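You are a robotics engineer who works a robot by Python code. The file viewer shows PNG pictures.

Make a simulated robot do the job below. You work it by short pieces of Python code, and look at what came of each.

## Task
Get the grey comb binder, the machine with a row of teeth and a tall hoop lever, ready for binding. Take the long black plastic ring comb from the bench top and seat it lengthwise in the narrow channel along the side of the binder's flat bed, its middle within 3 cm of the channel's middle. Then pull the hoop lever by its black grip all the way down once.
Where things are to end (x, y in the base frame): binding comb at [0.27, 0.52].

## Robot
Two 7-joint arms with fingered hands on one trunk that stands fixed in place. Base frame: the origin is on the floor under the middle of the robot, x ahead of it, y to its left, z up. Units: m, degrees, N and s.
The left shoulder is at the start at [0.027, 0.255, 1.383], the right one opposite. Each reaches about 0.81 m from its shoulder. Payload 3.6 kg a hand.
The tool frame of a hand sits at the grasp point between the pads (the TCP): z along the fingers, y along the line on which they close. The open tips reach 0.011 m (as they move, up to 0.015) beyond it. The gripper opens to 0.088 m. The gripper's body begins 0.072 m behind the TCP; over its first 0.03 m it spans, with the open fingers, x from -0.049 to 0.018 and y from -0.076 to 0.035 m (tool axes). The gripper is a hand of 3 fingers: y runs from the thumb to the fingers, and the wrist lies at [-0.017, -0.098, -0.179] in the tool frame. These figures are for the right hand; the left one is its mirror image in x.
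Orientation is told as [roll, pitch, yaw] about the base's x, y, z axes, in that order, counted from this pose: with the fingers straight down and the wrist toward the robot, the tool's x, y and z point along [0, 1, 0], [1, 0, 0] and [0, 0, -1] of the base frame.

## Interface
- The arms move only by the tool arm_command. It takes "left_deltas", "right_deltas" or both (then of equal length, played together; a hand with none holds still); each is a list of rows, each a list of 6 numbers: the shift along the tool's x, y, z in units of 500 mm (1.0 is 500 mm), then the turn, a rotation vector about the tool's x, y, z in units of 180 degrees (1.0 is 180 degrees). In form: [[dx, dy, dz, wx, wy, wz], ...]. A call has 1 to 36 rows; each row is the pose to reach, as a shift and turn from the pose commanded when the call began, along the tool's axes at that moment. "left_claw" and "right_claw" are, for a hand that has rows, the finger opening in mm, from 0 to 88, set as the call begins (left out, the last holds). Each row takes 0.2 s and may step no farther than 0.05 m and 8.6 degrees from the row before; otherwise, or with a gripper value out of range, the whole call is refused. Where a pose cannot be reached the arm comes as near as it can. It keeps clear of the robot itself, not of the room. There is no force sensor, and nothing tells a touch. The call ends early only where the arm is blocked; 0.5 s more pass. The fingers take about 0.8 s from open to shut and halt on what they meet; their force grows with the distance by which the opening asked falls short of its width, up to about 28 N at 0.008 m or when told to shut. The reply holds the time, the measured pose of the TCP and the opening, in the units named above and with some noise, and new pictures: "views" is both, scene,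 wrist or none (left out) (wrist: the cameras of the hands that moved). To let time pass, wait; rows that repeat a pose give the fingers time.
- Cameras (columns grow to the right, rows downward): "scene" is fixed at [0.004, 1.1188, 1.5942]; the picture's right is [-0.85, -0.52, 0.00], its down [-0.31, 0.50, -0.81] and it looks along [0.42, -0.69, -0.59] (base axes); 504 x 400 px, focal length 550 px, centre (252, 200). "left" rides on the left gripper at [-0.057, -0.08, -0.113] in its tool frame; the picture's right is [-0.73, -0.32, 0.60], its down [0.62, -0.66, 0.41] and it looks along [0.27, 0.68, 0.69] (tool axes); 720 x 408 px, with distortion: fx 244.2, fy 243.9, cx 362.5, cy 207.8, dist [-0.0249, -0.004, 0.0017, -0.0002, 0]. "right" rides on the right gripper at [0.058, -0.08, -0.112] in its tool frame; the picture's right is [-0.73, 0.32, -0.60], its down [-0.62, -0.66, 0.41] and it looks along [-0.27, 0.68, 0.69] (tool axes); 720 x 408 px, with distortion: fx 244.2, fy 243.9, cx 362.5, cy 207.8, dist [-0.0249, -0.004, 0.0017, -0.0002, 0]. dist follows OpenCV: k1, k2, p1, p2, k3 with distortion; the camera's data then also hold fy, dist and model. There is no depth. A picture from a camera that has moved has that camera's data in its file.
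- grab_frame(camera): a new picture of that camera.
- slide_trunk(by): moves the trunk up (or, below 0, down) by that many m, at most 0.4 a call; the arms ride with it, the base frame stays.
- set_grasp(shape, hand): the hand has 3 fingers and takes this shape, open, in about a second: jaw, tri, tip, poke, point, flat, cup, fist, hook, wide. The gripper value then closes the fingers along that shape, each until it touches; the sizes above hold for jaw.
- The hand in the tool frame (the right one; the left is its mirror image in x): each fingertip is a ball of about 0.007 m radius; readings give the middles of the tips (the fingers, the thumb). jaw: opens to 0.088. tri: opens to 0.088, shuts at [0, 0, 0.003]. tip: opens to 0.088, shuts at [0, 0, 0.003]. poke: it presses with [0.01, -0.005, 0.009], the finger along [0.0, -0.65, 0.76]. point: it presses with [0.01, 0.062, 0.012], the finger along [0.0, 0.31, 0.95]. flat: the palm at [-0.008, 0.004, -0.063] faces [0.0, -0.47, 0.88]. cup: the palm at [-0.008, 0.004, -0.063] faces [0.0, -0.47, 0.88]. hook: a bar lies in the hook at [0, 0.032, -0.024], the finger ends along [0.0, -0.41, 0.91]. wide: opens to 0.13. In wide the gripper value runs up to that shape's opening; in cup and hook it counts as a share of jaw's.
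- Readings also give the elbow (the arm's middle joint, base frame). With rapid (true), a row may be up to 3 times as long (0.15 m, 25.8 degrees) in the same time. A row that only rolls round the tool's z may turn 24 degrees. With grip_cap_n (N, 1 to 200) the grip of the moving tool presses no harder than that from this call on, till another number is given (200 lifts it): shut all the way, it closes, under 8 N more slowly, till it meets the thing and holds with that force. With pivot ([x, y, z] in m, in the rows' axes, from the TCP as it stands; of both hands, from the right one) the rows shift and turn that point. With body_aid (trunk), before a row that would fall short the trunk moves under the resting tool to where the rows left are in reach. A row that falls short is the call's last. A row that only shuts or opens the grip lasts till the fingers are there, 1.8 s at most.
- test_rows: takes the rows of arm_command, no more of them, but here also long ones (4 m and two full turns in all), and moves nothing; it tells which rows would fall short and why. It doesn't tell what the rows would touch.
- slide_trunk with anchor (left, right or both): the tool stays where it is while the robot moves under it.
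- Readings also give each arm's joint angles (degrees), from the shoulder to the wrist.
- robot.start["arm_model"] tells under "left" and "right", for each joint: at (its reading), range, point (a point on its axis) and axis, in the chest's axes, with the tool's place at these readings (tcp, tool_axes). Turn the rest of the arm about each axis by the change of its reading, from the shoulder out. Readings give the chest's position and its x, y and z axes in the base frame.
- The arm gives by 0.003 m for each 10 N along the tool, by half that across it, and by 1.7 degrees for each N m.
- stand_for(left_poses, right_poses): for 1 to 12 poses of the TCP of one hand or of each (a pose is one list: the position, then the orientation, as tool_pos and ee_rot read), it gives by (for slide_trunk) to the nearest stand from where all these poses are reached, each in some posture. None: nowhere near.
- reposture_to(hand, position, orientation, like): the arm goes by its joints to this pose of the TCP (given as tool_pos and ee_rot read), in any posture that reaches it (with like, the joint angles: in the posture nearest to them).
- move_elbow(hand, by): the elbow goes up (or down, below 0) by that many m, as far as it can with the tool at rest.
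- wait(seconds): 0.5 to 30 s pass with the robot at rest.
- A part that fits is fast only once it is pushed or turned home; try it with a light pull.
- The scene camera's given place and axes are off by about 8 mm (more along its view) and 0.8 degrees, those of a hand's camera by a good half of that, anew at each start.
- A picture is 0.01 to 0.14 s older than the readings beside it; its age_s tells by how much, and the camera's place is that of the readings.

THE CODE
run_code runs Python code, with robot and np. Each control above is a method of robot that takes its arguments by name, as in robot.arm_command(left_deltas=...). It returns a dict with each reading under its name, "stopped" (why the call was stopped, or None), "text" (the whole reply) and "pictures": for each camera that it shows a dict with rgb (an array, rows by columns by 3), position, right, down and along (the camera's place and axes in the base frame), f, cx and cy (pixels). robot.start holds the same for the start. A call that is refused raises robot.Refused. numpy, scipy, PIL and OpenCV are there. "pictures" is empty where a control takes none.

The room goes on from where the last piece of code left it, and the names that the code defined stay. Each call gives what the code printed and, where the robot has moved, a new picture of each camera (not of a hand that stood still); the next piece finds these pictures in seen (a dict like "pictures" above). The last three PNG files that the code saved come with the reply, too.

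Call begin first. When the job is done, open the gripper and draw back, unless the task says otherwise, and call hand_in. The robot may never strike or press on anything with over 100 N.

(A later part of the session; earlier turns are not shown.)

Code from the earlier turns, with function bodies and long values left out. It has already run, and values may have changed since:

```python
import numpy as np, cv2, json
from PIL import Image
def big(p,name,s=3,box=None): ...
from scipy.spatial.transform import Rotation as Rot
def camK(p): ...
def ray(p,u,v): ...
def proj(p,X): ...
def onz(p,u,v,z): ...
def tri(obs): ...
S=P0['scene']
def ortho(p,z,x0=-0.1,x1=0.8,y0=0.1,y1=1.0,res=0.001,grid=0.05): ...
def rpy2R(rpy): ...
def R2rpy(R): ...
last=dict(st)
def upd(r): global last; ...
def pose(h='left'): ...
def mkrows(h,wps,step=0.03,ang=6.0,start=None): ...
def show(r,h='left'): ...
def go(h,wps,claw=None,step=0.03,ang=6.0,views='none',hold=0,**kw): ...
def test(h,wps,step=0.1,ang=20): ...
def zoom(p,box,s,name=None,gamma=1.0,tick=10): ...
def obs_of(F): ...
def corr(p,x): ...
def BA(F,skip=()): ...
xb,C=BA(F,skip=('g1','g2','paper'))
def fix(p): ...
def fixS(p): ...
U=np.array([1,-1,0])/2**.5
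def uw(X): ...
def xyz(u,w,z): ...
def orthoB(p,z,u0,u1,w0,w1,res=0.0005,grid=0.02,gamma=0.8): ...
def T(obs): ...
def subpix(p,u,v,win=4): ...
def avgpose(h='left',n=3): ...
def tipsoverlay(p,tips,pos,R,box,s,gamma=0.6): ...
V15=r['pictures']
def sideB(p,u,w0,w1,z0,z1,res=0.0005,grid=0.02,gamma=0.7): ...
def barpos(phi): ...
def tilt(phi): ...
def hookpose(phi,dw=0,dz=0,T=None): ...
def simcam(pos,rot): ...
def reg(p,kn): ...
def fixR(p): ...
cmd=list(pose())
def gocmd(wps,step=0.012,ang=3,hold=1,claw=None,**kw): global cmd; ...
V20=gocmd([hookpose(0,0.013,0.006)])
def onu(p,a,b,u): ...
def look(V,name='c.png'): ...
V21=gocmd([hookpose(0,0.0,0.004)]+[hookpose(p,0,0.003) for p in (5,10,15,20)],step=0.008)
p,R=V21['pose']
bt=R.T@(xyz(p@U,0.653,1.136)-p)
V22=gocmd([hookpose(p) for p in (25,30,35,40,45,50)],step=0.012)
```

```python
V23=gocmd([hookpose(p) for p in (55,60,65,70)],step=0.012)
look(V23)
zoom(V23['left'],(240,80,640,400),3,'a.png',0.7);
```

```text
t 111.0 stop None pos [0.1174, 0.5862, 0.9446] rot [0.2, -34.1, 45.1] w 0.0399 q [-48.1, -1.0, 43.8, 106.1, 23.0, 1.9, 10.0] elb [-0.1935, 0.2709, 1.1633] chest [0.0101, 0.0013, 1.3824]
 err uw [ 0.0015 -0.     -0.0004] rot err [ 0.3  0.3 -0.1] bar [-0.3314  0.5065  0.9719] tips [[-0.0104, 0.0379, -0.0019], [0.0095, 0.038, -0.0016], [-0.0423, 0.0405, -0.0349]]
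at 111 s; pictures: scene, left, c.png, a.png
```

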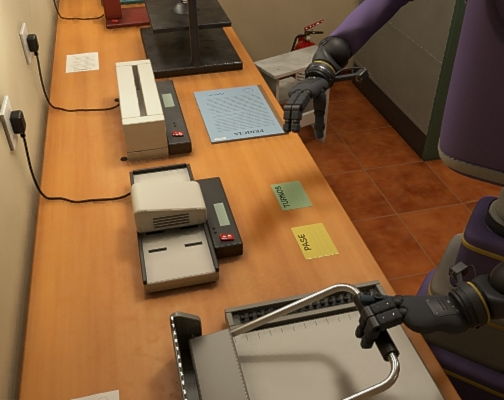

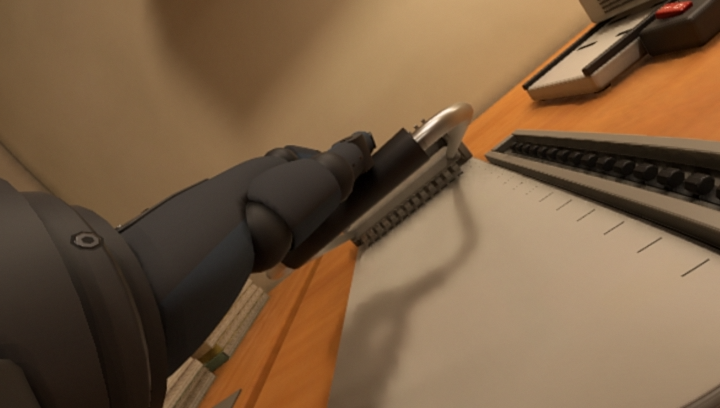

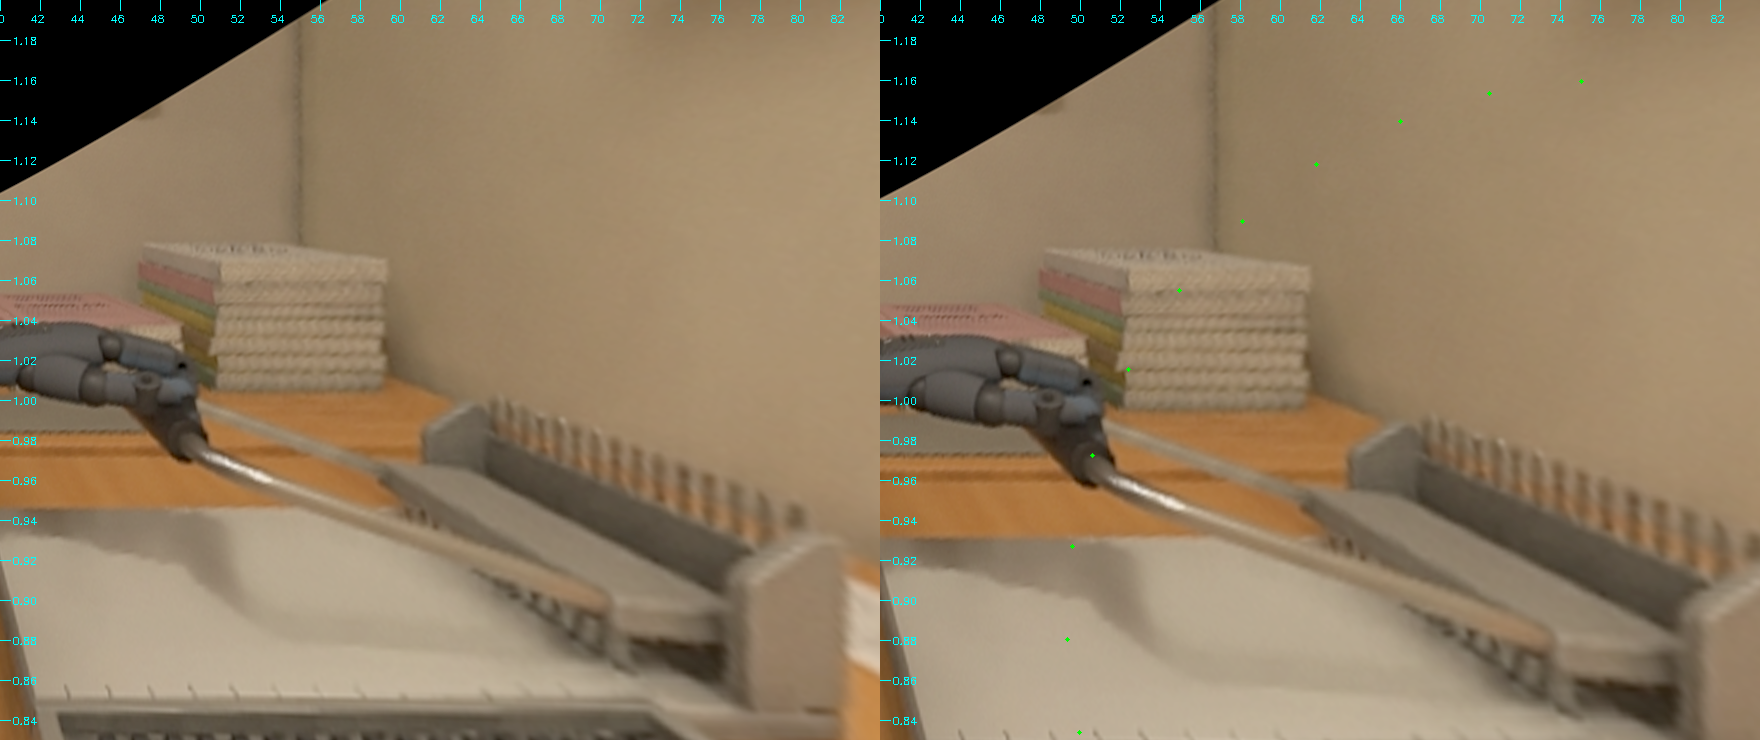

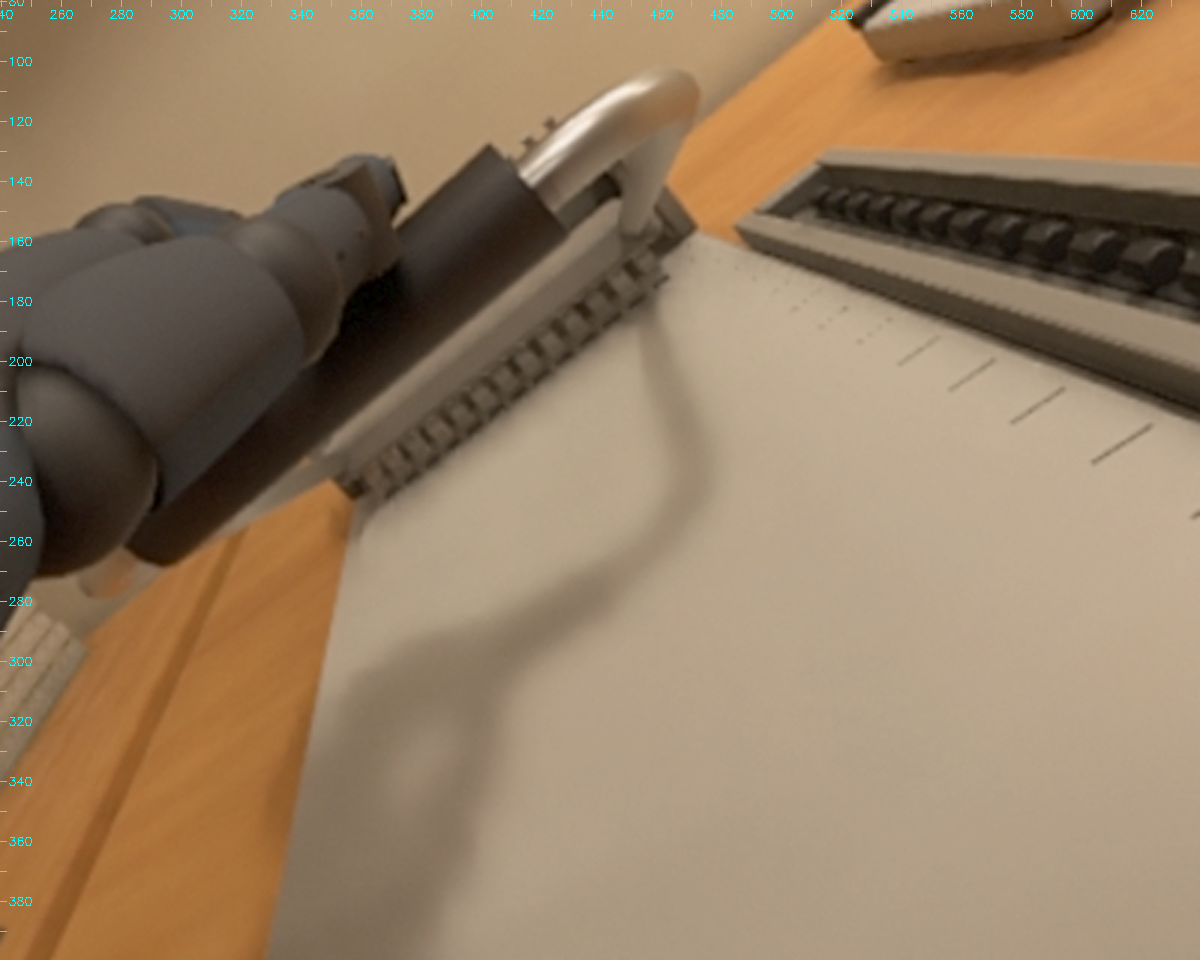

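```python
logs=[]
for ph in (72,74,76,78,80,82):
    V=gocmd([hookpose(ph)],step=0.005,hold=1);logs.append((ph,V))
    p,R=V['pose'];e=(p+R@bt)[2]-barpos(ph)[1]
    print('phi',ph,'lag',round(e,4))
    if e>0.003 or last['stopped']: break
look(V)
zoom(V['left'],(240,80,640,400),3,'a.png',0.7);
```

```text
t 111.8 stop None pos [0.1153, 0.5844, 0.9346] rot [-0.1, -34.8, 45.2] w 0.0398 q [-47.7, -0.7, 42.8, 103.7, 22.9, 4.7, 10.1] elb [-0.1918, 0.2714, 1.1616] chest [0.0101, 0.001, 1.3824]
 err uw [ 0.0013 -0.0004 -0.0013] rot err [ 0.2  0.  -0.2] bar [-0.3318  0.5034  0.962 ] tips [[-0.0104, 0.0379, -0.0019], [0.0095, 0.038, -0.0016], [-0.0423, 0.0405, -0.0349]]
phi 72 lag -0.0013
t 112.8 stop None pos [0.1157, 0.5836, 0.9253] rot [0.0, -35.5, 45.2] w 0.04 q [-46.9, -0.8, 42.0, 101.0, 22.4, 7.6, 9.7] elb [-0.1893, 0.2703, 1.1546] chest [0.0099, 0.0009, 1.3825]
 err uw [ 0.0021  0.0014 -0.0015] rot err [ 0.1  0.1 -0.2] bar [-0.3309  0.5028  0.9528] tips [[-0.01, 0.0381, -0.001], [0.0101, 0.0377, -0.0008], [-0.0423, 0.0405, -0.0349]]
phi 74 lag -0.0015
t 113.5 stop None pos [0.1124, 0.5817, 0.9164] rot [-0.2, -35.9, 45.3] w 0.0395 q [-46.3, -0.7, 41.4, 99.0, 22.2, 9.5, 9.7] elb [-0.1879, 0.2693, 1.1578] chest [0.01, 0.0013, 1.3824]
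 err uw [ 0.0012 -0.0005 -0.0012] rot err [ 0.2 -0.  -0.2] bar [-0.3319  0.4989  0.944 ] tips [[-0.0095, 0.0372, -0.0026], [0.0111, 0.0384, -0.002], [-0.0423, 0.0405, -0.0349]]
phi 76 lag -0.0012
t 114.3 stop None pos [0.1126, 0.5822, 0.9108] rot [-0.1, -36.8, 45.4] w 0.04 q [-45.6, -0.6, 40.9, 97.0, 21.8, 11.9, 9.6] elb [-0.1828, 0.2725, 1.1512] chest [0.0101, 0.0008, 1.3825]
 err uw [0.0009 0.0015 0.0025] rot err [-0.1  0.1 -0.3] bar [-0.3321  0.499   0.9385] tips [[-0.0102, 0.0393, -0.0006], [0.0099, 0.0389, -0.0017], [-0.0409, 0.041, -0.0361]]
phi 78 lag 0.0025
t 115.4 stop None pos [0.1139, 0.58, 0.9078] rot [-0.9, -38.0, 45.5] w 0.04 q [-45.0, 0.0, 40.3, 95.1, 21.9, 14.4, 10.0] elb [-0.1813, 0.2734, 1.1494] chest [0.0098, 0.0006, 1.3825]
 err uw [0.0034 0.002  0.0088] rot err [-0.8 -0.6 -0.4] bar [-0.3299  0.4978  0.9357] tips [[-0.0102, 0.0393, -0.0006], [0.0099, 0.0389, -0.0017], [-0.041, 0.0432, -0.0376]]
phi 80 lag 0.0089
at 115 s; pictures: scene, left, c.png, a.png
```

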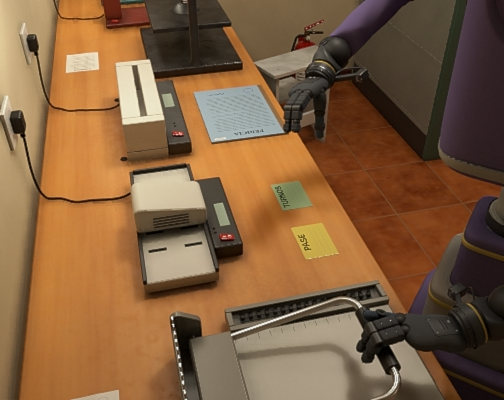

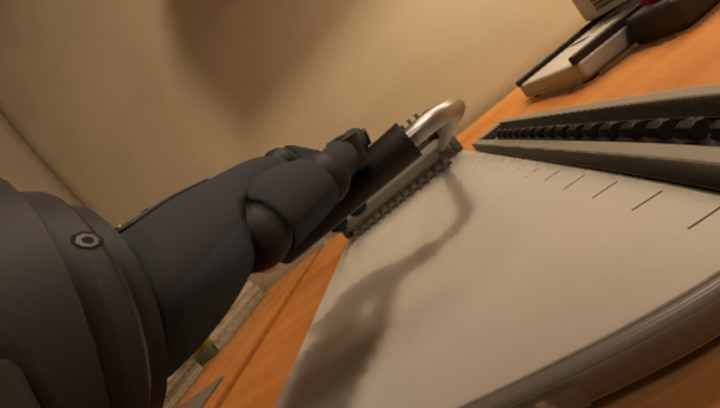

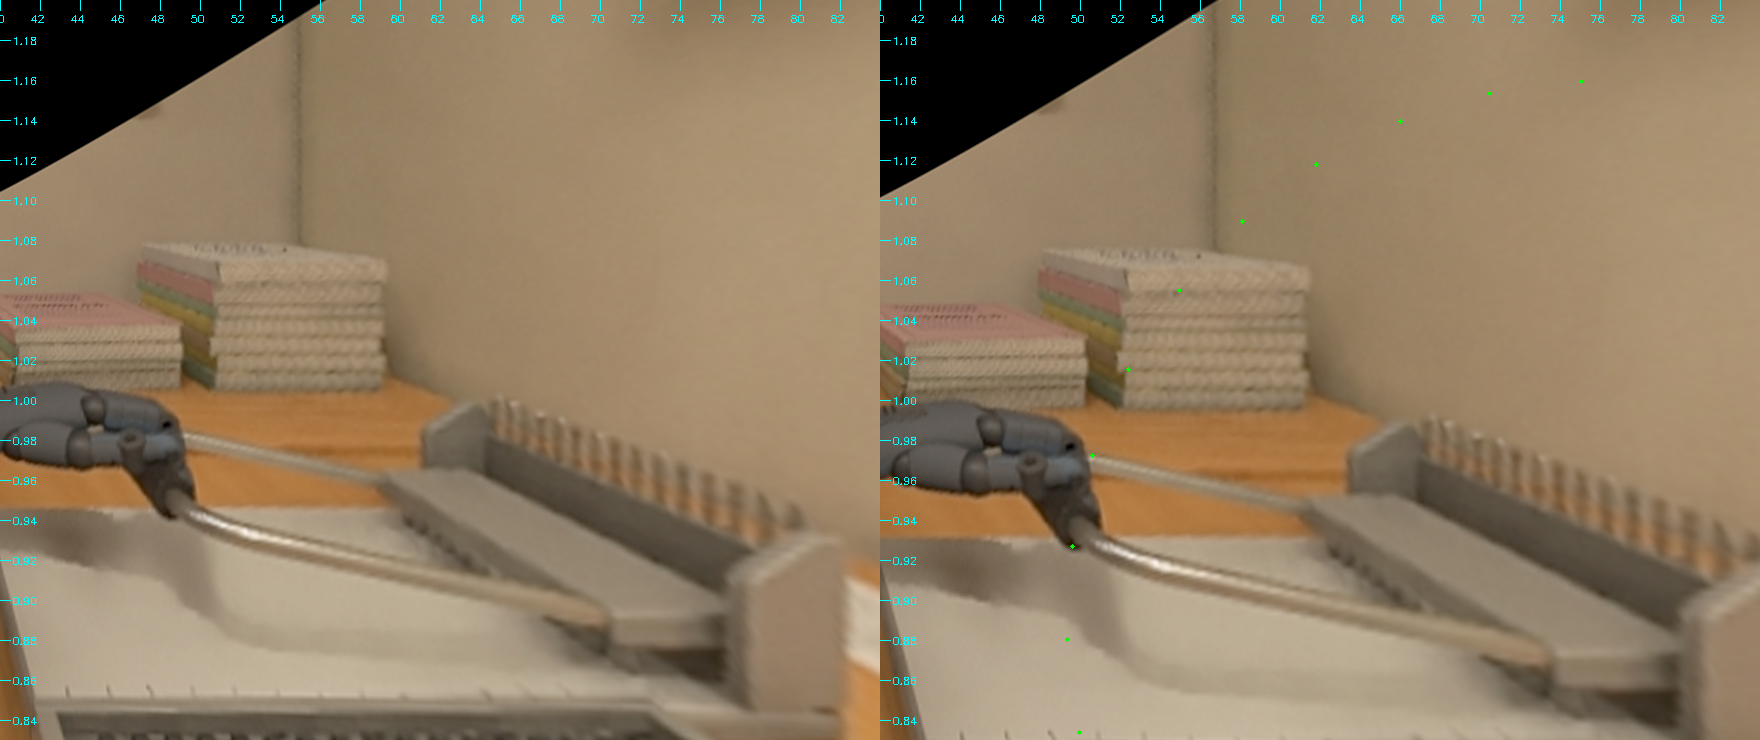

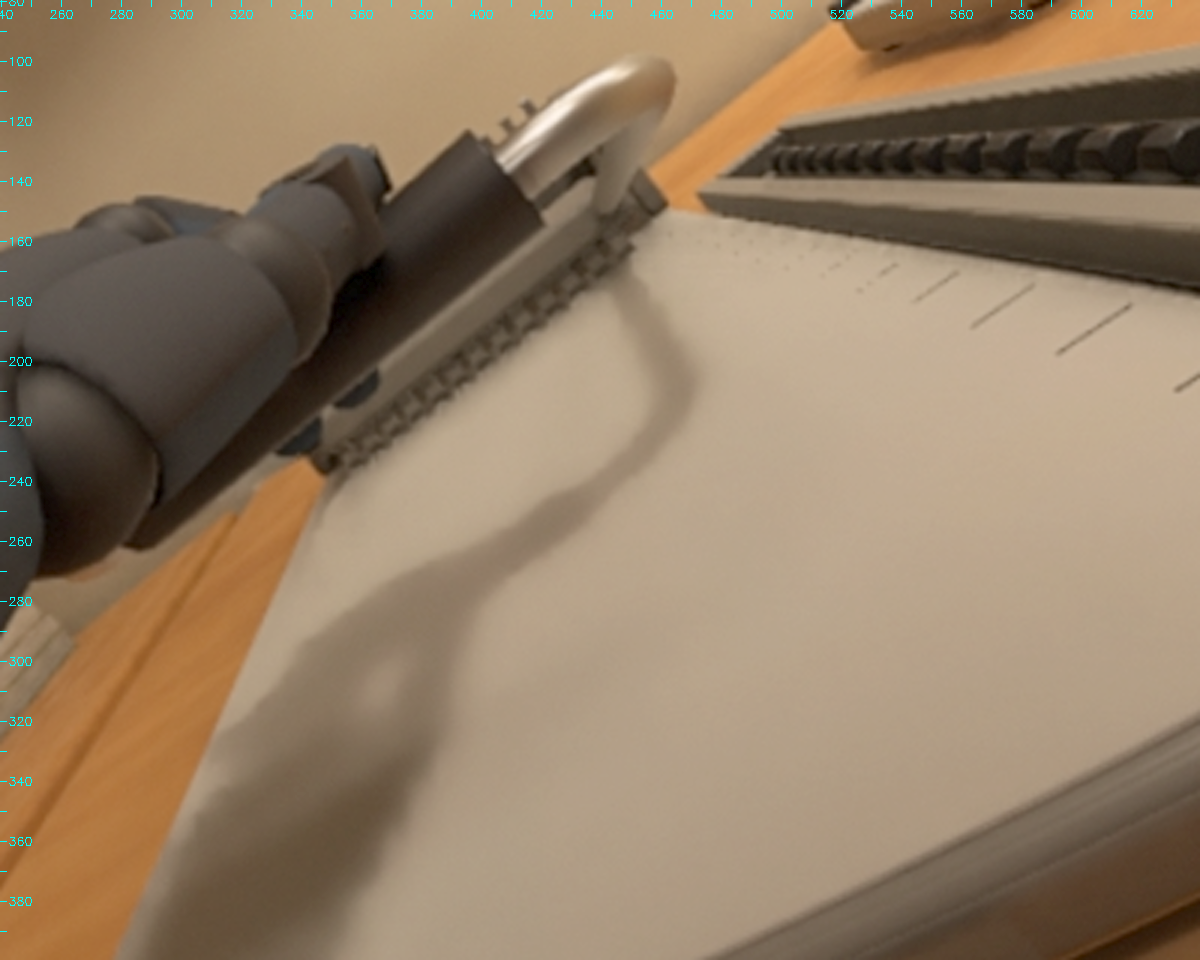

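```python
Image.fromarray(np.hstack([zoom(V['scene'],(330,285,420,400),5,None,0.7) for ph,V in logs[-4:]])).save('a.png')
Image.fromarray(np.vstack([sideB(fixR(V['right']),-0.23,0.47,0.82,0.85,0.97,res=0.00025,grid=0.01) for ph,V in logs[-3:]])).save('b.png')
zoom(logs[-1][1]['left'],(330,110,490,260),8,'c.png',0.7)
# grip shift in the scene picture between steps
def shift(a,b,box):
    A=cv2.cvtColor(np.asarray(a['rgb']),cv2.COLOR_RGB2GRAY).astype(np.float32);B=cv2.cvtColor(np.asarray(b['rgb']),cv2.COLOR_RGB2GRAY).astype(np.float32)
    A=cv2.resize(A,None,fx=8,fy=8,interpolation=cv2.INTER_CUBIC);B=cv2.resize(B,None,fx=8,fy=8,interpolation=cv2.INTER_CUBIC)
    x0,y0,x1,y1=[8*v for v in box];m=64
    res=cv2.matchTemplate(B[y0-m:y1+m,x0-m:x1+m],A[y0:y1,x0:x1],cv2.TM_CCOEFF_NORMED);_,mx,_,loc=cv2.minMaxLoc(res)
    return (np.array(loc)-m)/8,round(mx,2)
for i in range(len(logs)-1):
    print(logs[i][0],'->',logs[i+1][0],shift(logs[i+1][1]['scene'],logs[i][1]['scene'],(380,358,404,388)))
print('px per deg',proj(C['S'],xyz(-0.39,*barpos(78)))-proj(C['S'],xyz(-0.39,*barpos(77))))
```

```text
72 -> 74 (array([-0.5  , -4.625]), 0.95)
74 -> 76 (array([-0.125, -3.   ]), 0.96)
76 -> 78 (array([ 0.  , -0.75]), 0.98)
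78 -> 80 (array([0., 0.]), 1.0)
px per deg [[0.0439 1.8856]]
at 115 s; pictures: a.png, b.png, c.png
```

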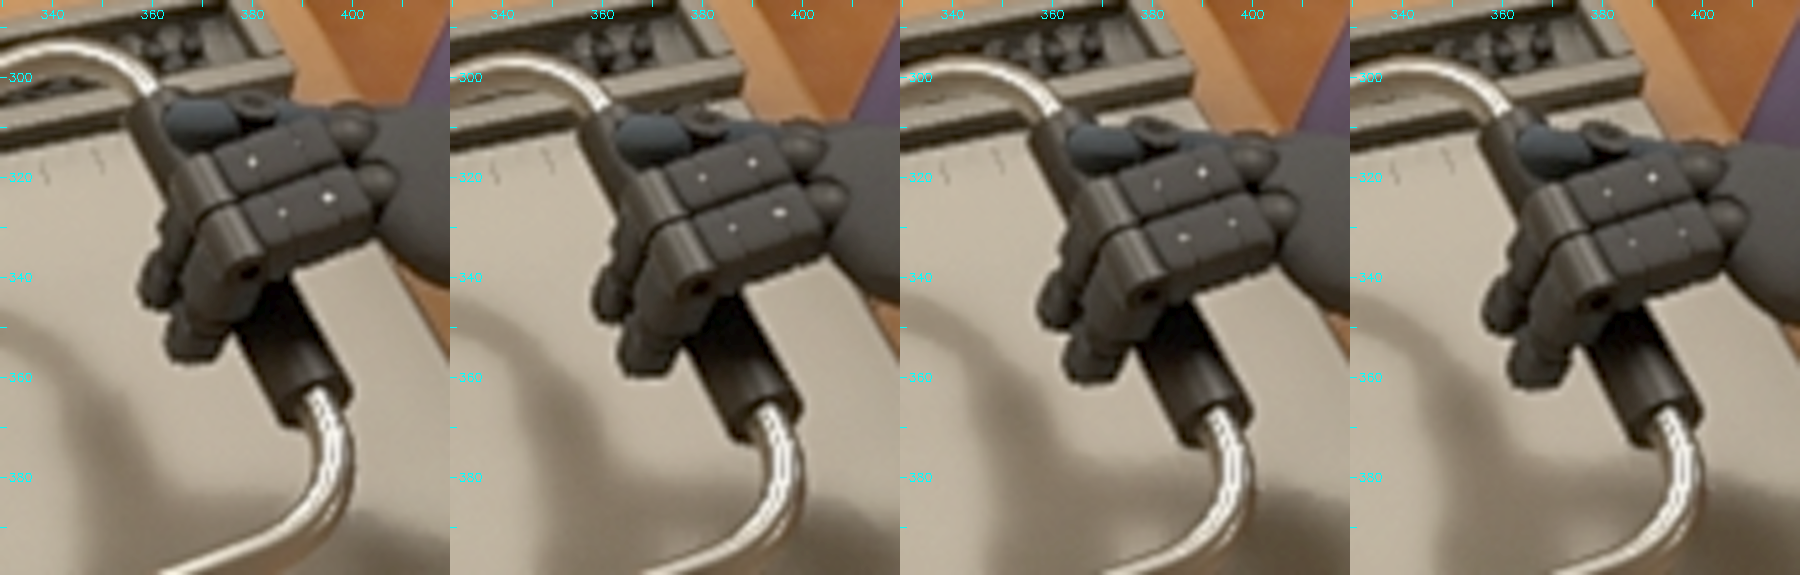

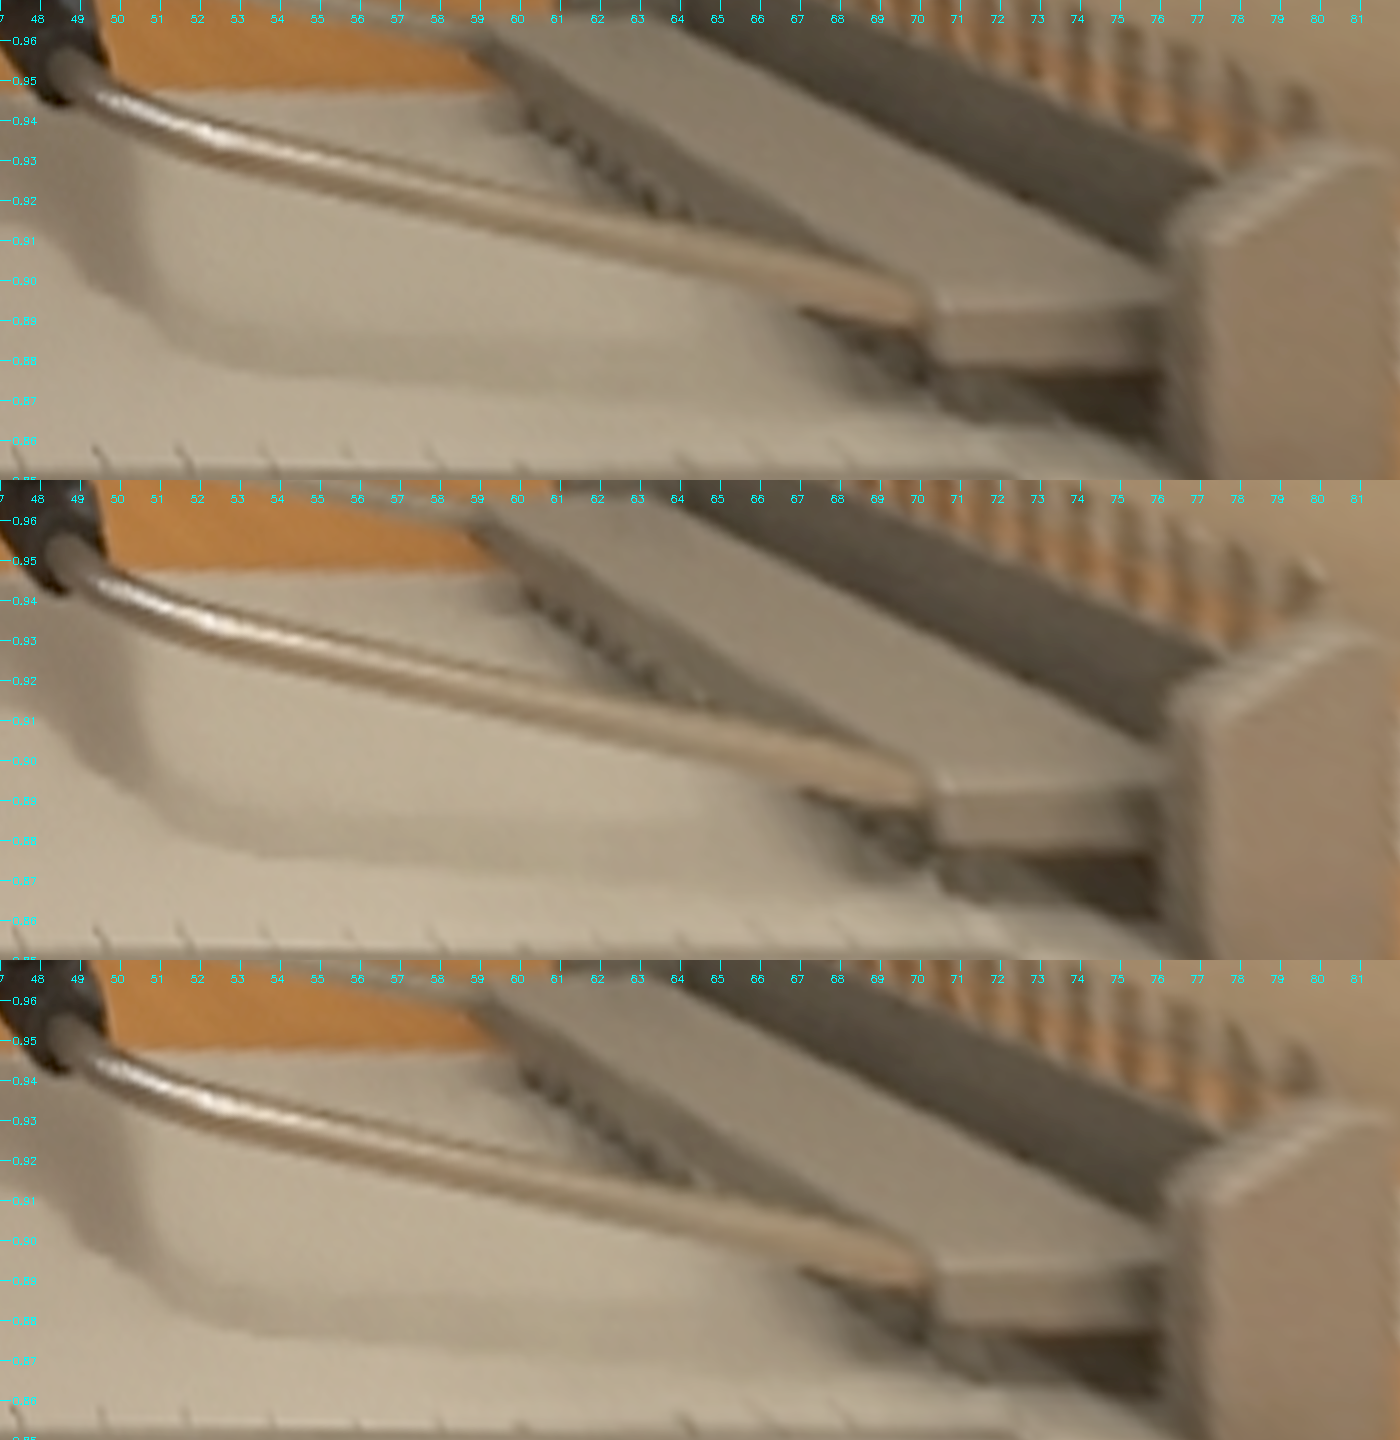

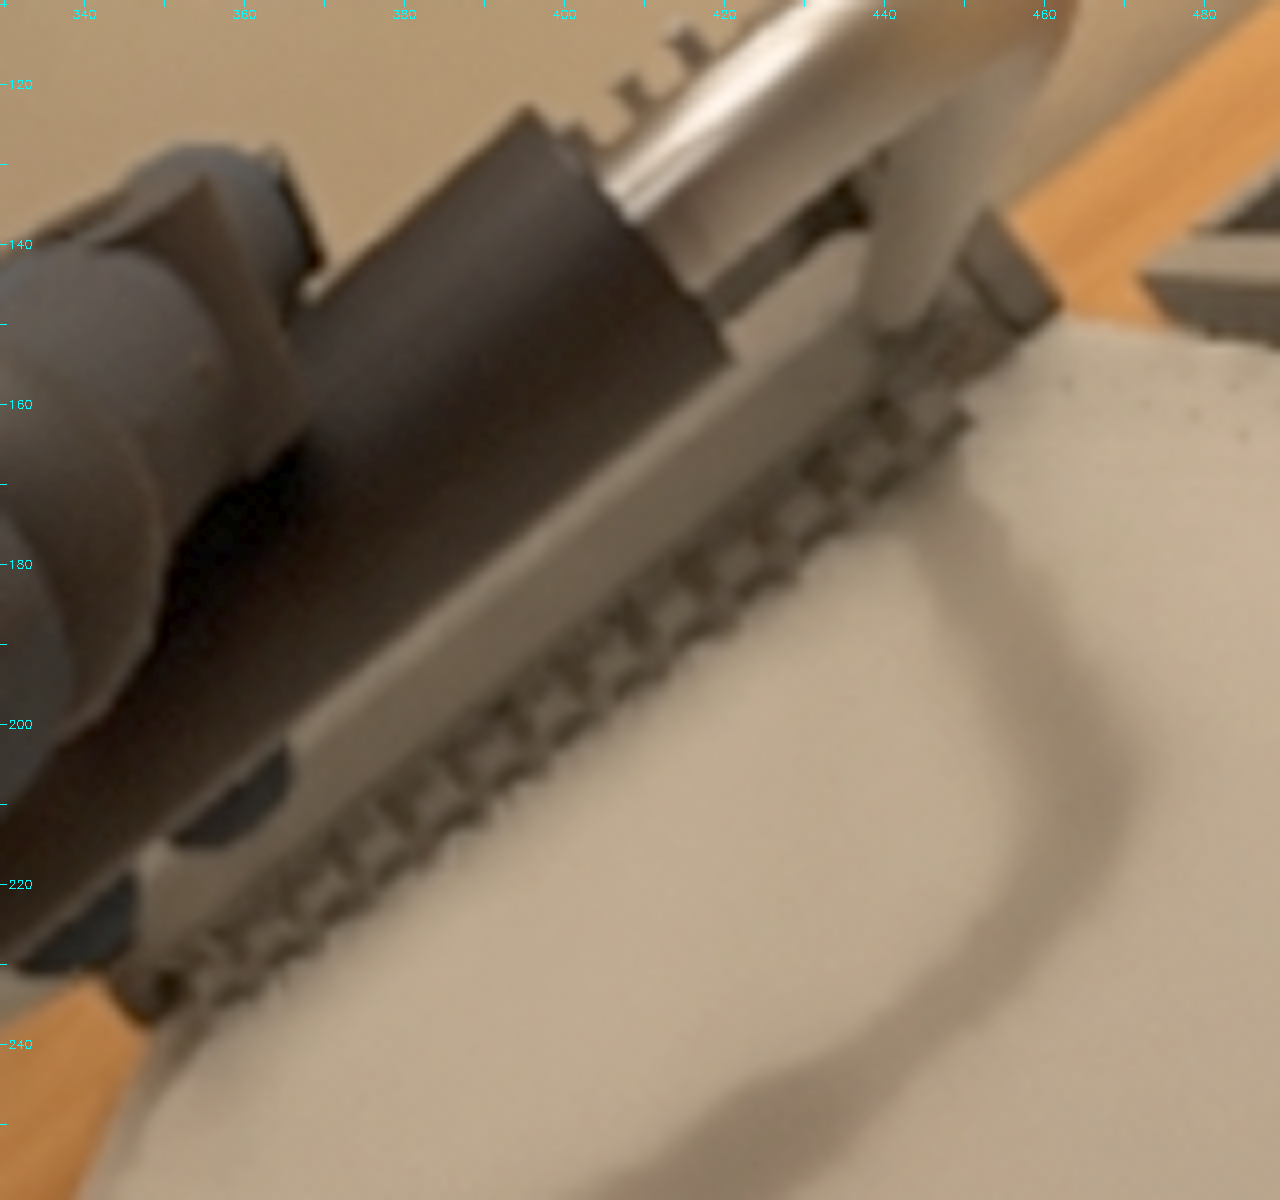

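```python
V24=gocmd([hookpose(p) for p in (77,74,70,66)],step=0.008)
look(V24)
zoom(V24['left'],(240,80,640,400),3,'a.png',0.7);
```

```text
t 118.1 stop None pos [0.1213, 0.5889, 0.9599] rot [0.1, -33.2, 45.3] w 0.04 q [-48.5, -0.9, 45.3, 109.8, 23.3, -2.9, 10.6] elb [-0.1952, 0.2683, 1.163] chest [0.0079, 0.0012, 1.3821]
 err uw [ 0.0024 -0.0011 -0.0029] rot err [ 0.1  0.3 -0.3] bar [-0.3307  0.5116  0.9871] tips [[-0.0104, 0.0384, -0.0025], [0.0101, 0.0377, -0.002], [-0.042, 0.0408, -0.0352]]
at 118 s; pictures: scene, left, c.png, a.png
```

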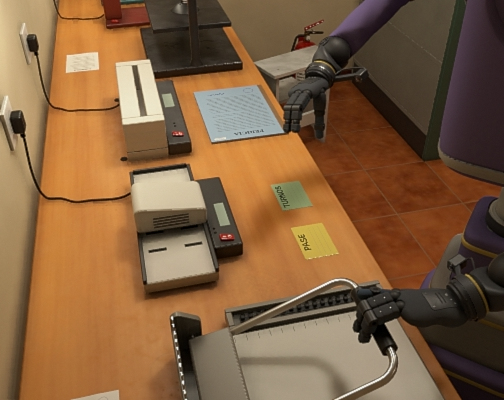

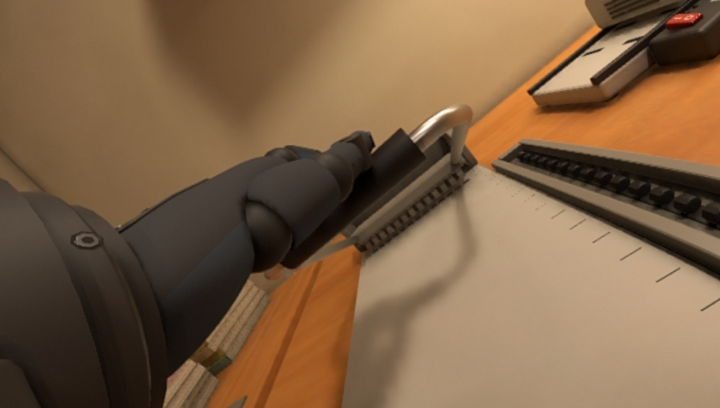

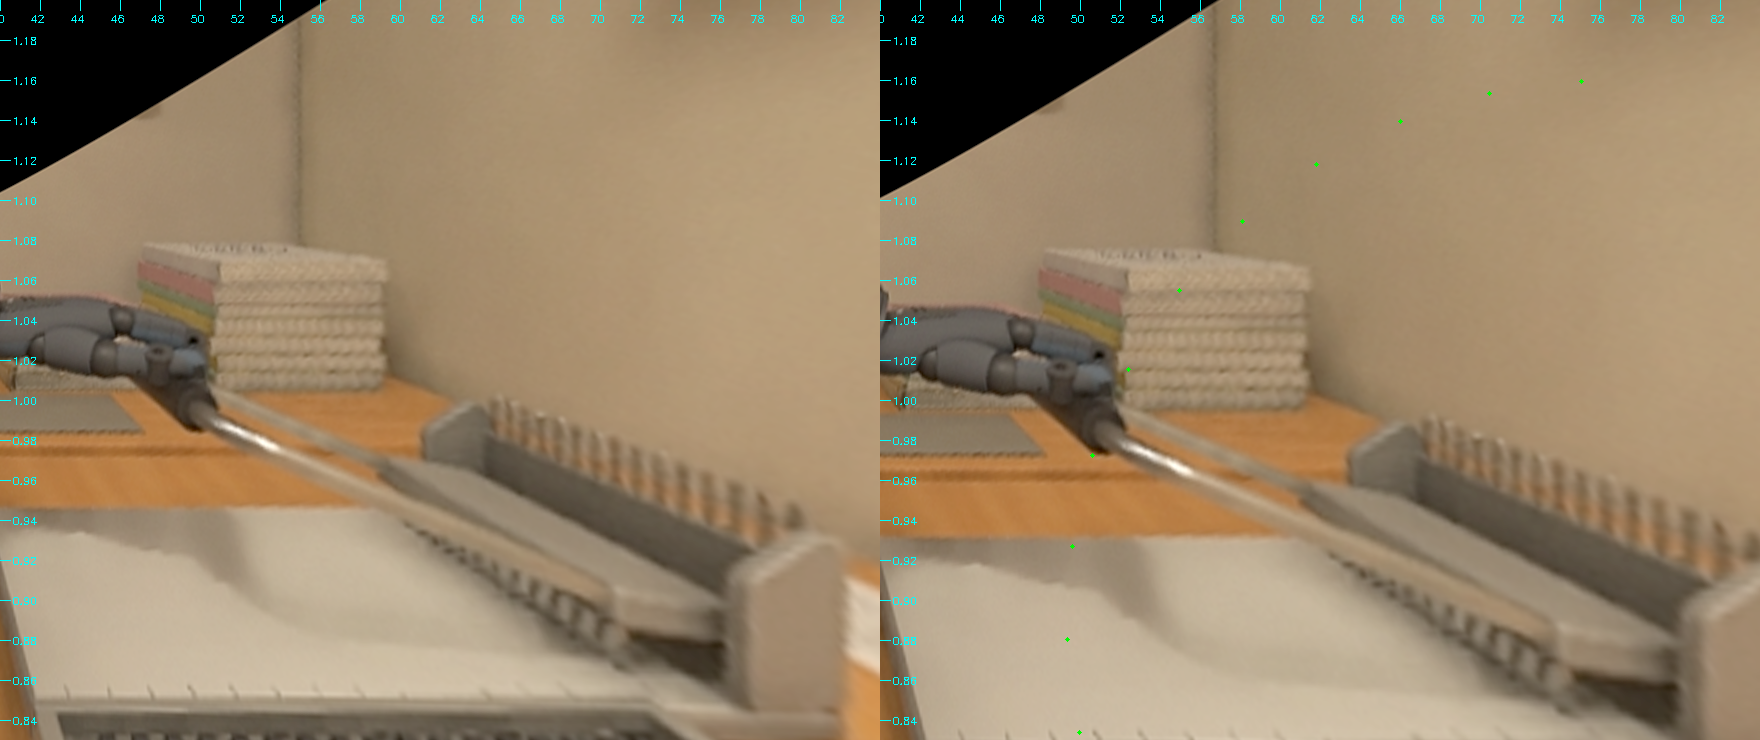

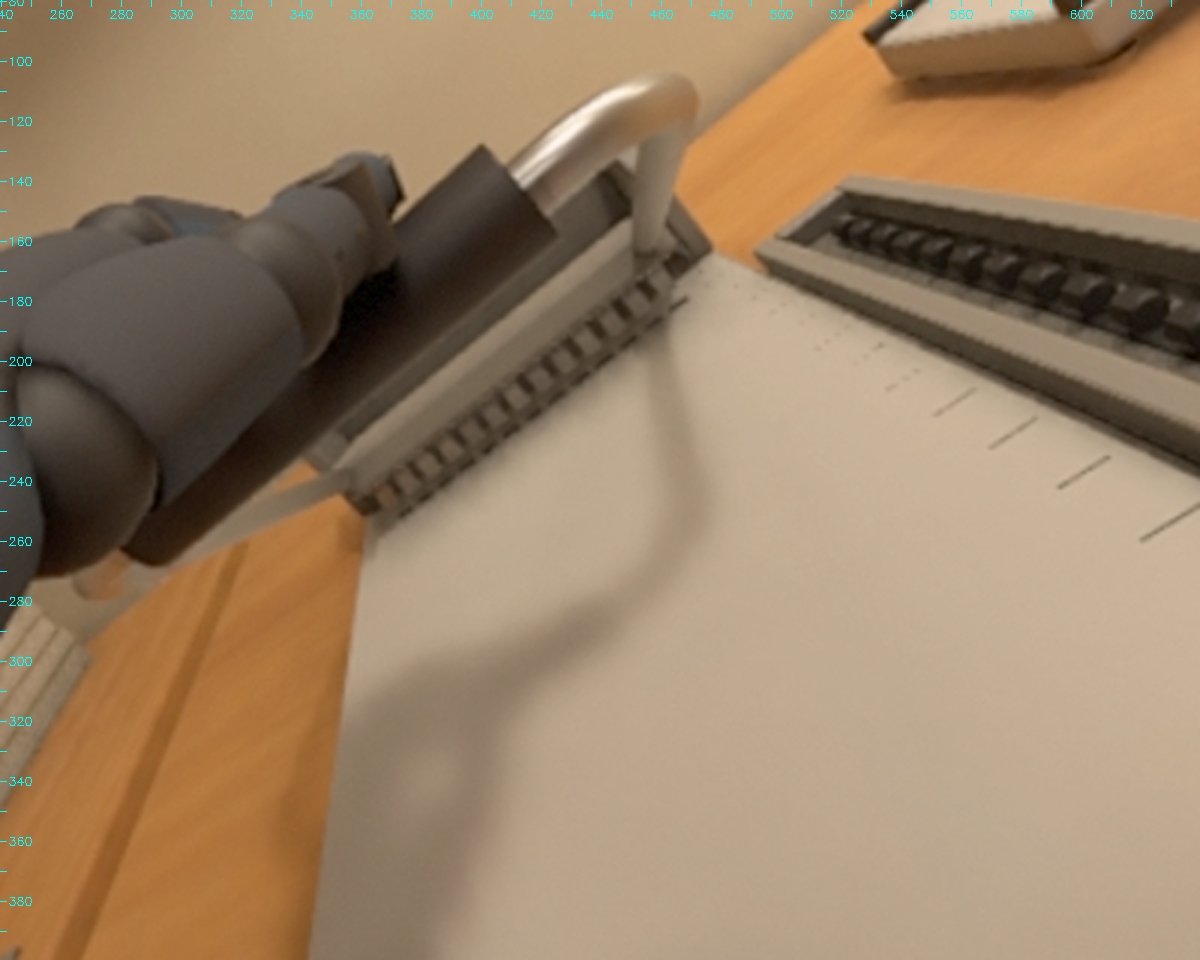

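```python
V25=gocmd([hookpose(p) for p in (60,55,50,45,40,35,30)],step=0.012)
V26=gocmd([hookpose(p,0,0.001) for p in (25,20,15,10,5,0)]+[hookpose(0,0.013,0.004)],step=0.012)
look(V26)
zoom(V26['left'],(240,80,640,400),3,'a.png',0.7);
```

```text
t 121.5 stop None pos [0.1912, 0.6604, 1.0922] rot [-0.1, -23.2, 45.4] w 0.04 q [-46.4, 21.4, 59.8, 121.4, 31.9, -43.3, 21.6] elb [-0.1698, 0.3921, 1.1809] chest [0.008, 0.0014, 1.3821]
 err uw [ 0.0012 -0.0024 -0.0003] rot err [ 0.1  0.1 -0.4] bar [-0.3319  0.6162  1.1173] tips [[-0.0104, 0.0384, -0.0025], [0.0101, 0.0377, -0.002], [-0.0416, 0.0399, -0.0355]]
t 124.7 stop None pos [0.2906, 0.7644, 1.137] rot [0.0, -15.1, 45.5] w 0.04 q [-35.9, 52.8, 56.0, 93.6, 43.4, -53.3, 22.1] elb [-0.0621, 0.5164, 1.2379] chest [0.0102, 0.0029, 1.3824]
 err uw [-0.002  -0.0006 -0.0031] rot err [-0.1  0.1 -0.5] bar [-0.3352  0.7634  1.1599] tips [[-0.0104, 0.0384, -0.0025], [0.0101, 0.0377, -0.002], [-0.0423, 0.0404, -0.0349]]
at 125 s; pictures: scene, left, c.png, a.png
```

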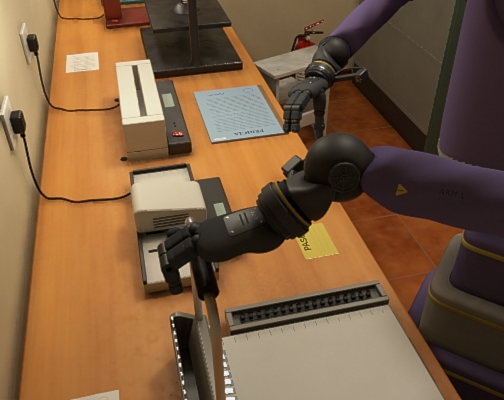

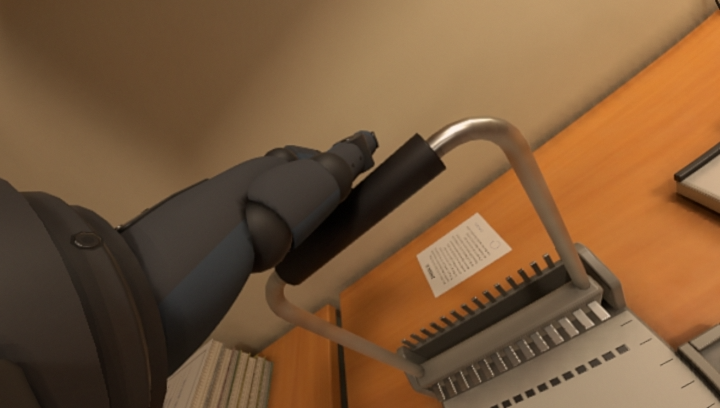

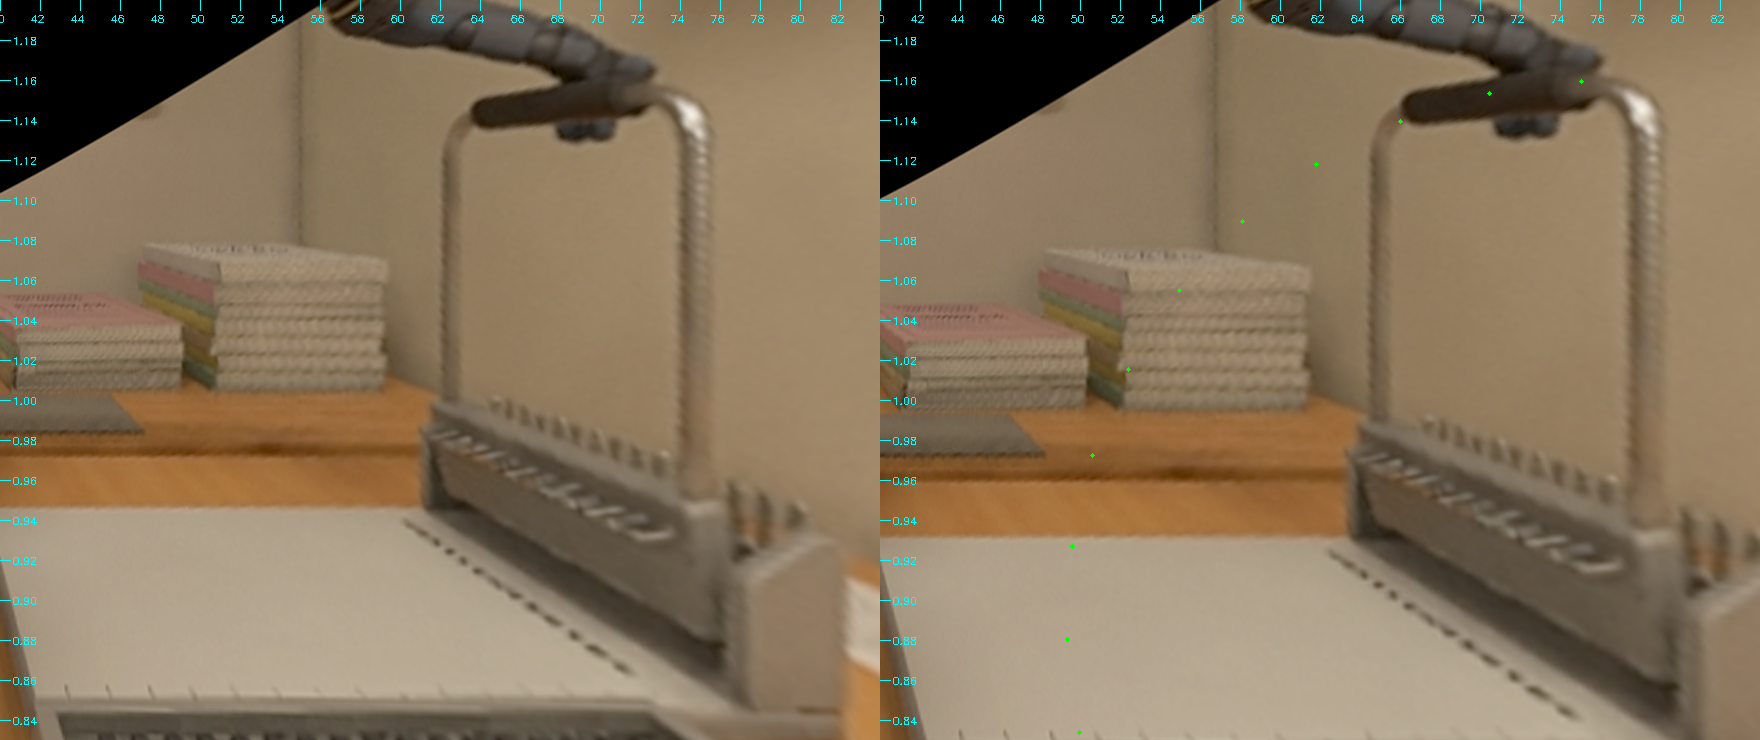

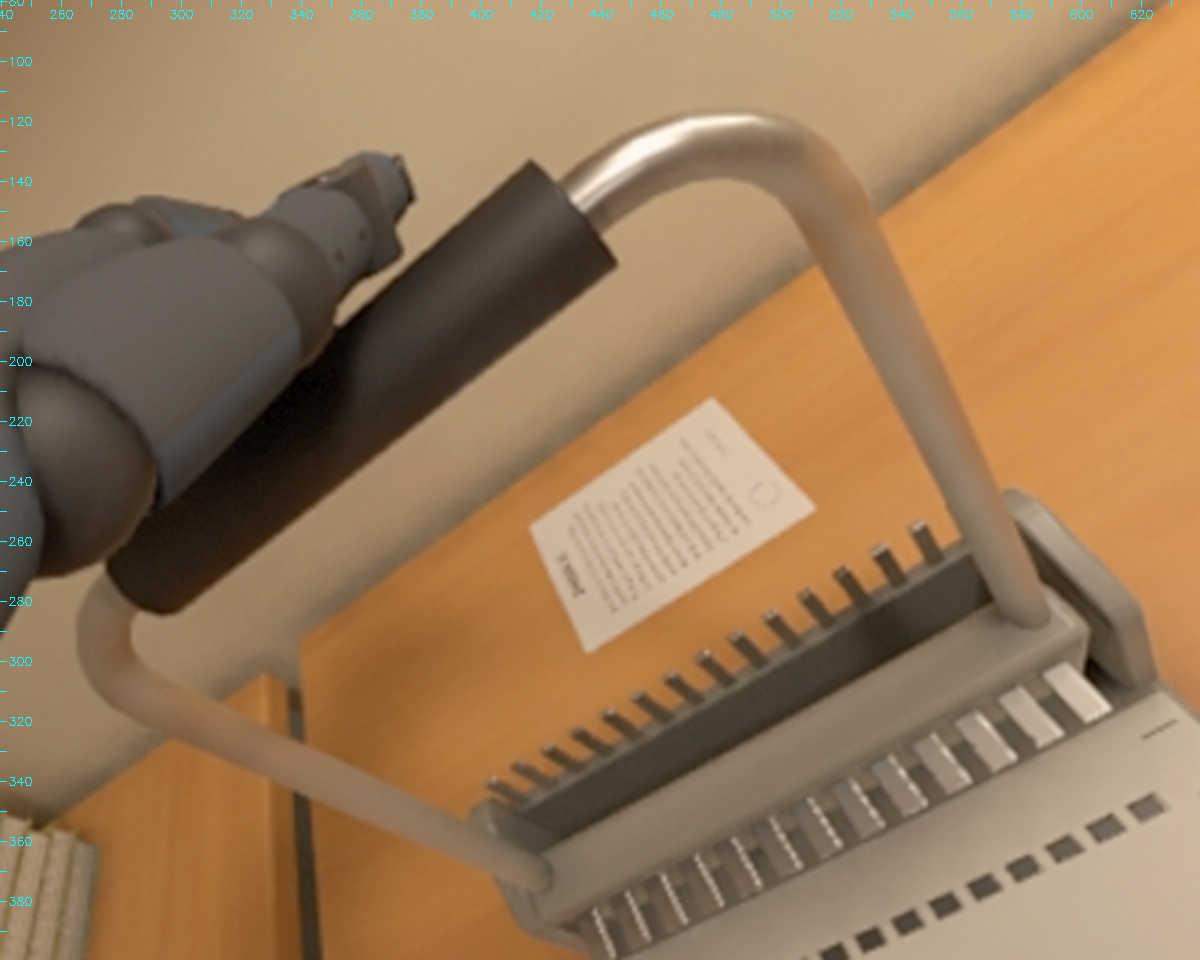

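```python
V27=gocmd([hookpose(0,0.013,0.075),hookpose(0,-0.12,0.075)],step=0.02)
r=go('right',[([0.407,0.0765,1.288],[0,0,0])],step=0.03,ang=6,hold=1)
test('left',[([0.33,0.48,1.18],[0,0,20])])
r=go('left',[([0.33,0.48,1.18],[0,0,20])],step=0.025,hold=1)
r=upd(robot.set_grasp(shape='jaw',hand='left'))
r=upd(robot.arm_command(left_deltas=[[0]*6]*3,left_claw=88,views='both'));show(r)
V28=r['pictures']
Image.fromarray(np.hstack([orthoB(fixS(V15['scene']),0.866,-0.24,-0.12,0.39,0.72,res=0.0004,grid=0.01),orthoB(fixS(V28['scene']),0.866,-0.24,-0.12,0.39,0.72,res=0.0004,grid=0.01),orthoB(fix(V28['left']),0.866,-0.24,-0.12,0.39,0.72,res=0.0004,grid=0.01)])).save('a.png')
Image.fromarray(np.hstack([cv2.resize(np.asarray(x['rgb']),None,fx=1.8,fy=1.8,interpolation=cv2.INTER_CUBIC) for x in (S,V28['scene'])])).save('b.png')
```

```text
t 127.5 stop None pos [0.1987, 0.6682, 1.2105] rot [0.1, -15.1, 45.5] w 0.04 q [-45.4, 36.3, 78.1, 125.4, 48.3, -73.2, 21.9] elb [-0.1403, 0.4621, 1.2162] chest [0.0098, 0.0025, 1.3829]
 err uw [ 0.001  -0.0006 -0.0006] rot err [-0.1  0.2 -0.5] bar [-0.3321  0.6304  1.2334] tips [[-0.0104, 0.0384, -0.0025], [0.0101, 0.0377, -0.002], [-0.0419, 0.0399, -0.035]]
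t 131.2 stop None pos [0.4076, 0.0725, 1.2876] rot [0.2, 0.1, 0.1] w 0.0876 q [104.8, 1.8, -88.4, 101.5, -112.6, 95.1, -81.6] elb [0.3289, -0.2341, 1.4647] chest [0.0093, 0.0023, 1.3895]
every row is in reach
left fingertips at the last pose, as now bent (base frame): [[0.367, 0.482, 1.18], [0.36, 0.501, 1.18], [0.38, 0.452, 1.213]]
t 133.5 stop None pos [0.3308, 0.4786, 1.1776] rot [0.3, 0.3, 19.5] w 0.04 q [-37.8, 63.1, 46.1, 133.5, 52.5, -79.4, 41.3] elb [-0.0361, 0.5397, 1.2806] chest [0.0087, 0.0022, 1.3898]
t 135.2 stop None pos [0.3305, 0.478, 1.1771] rot [0.3, 0.1, 19.6] w 0.0877 q [-37.9, 62.9, 46.3, 133.6, 52.6, -79.3, 41.2] elb [-0.0373, 0.5443, 1.2826] chest [0.0092, 0.0021, 1.3883]
at 135 s; pictures: scene, right, left, a.png, b.png
```

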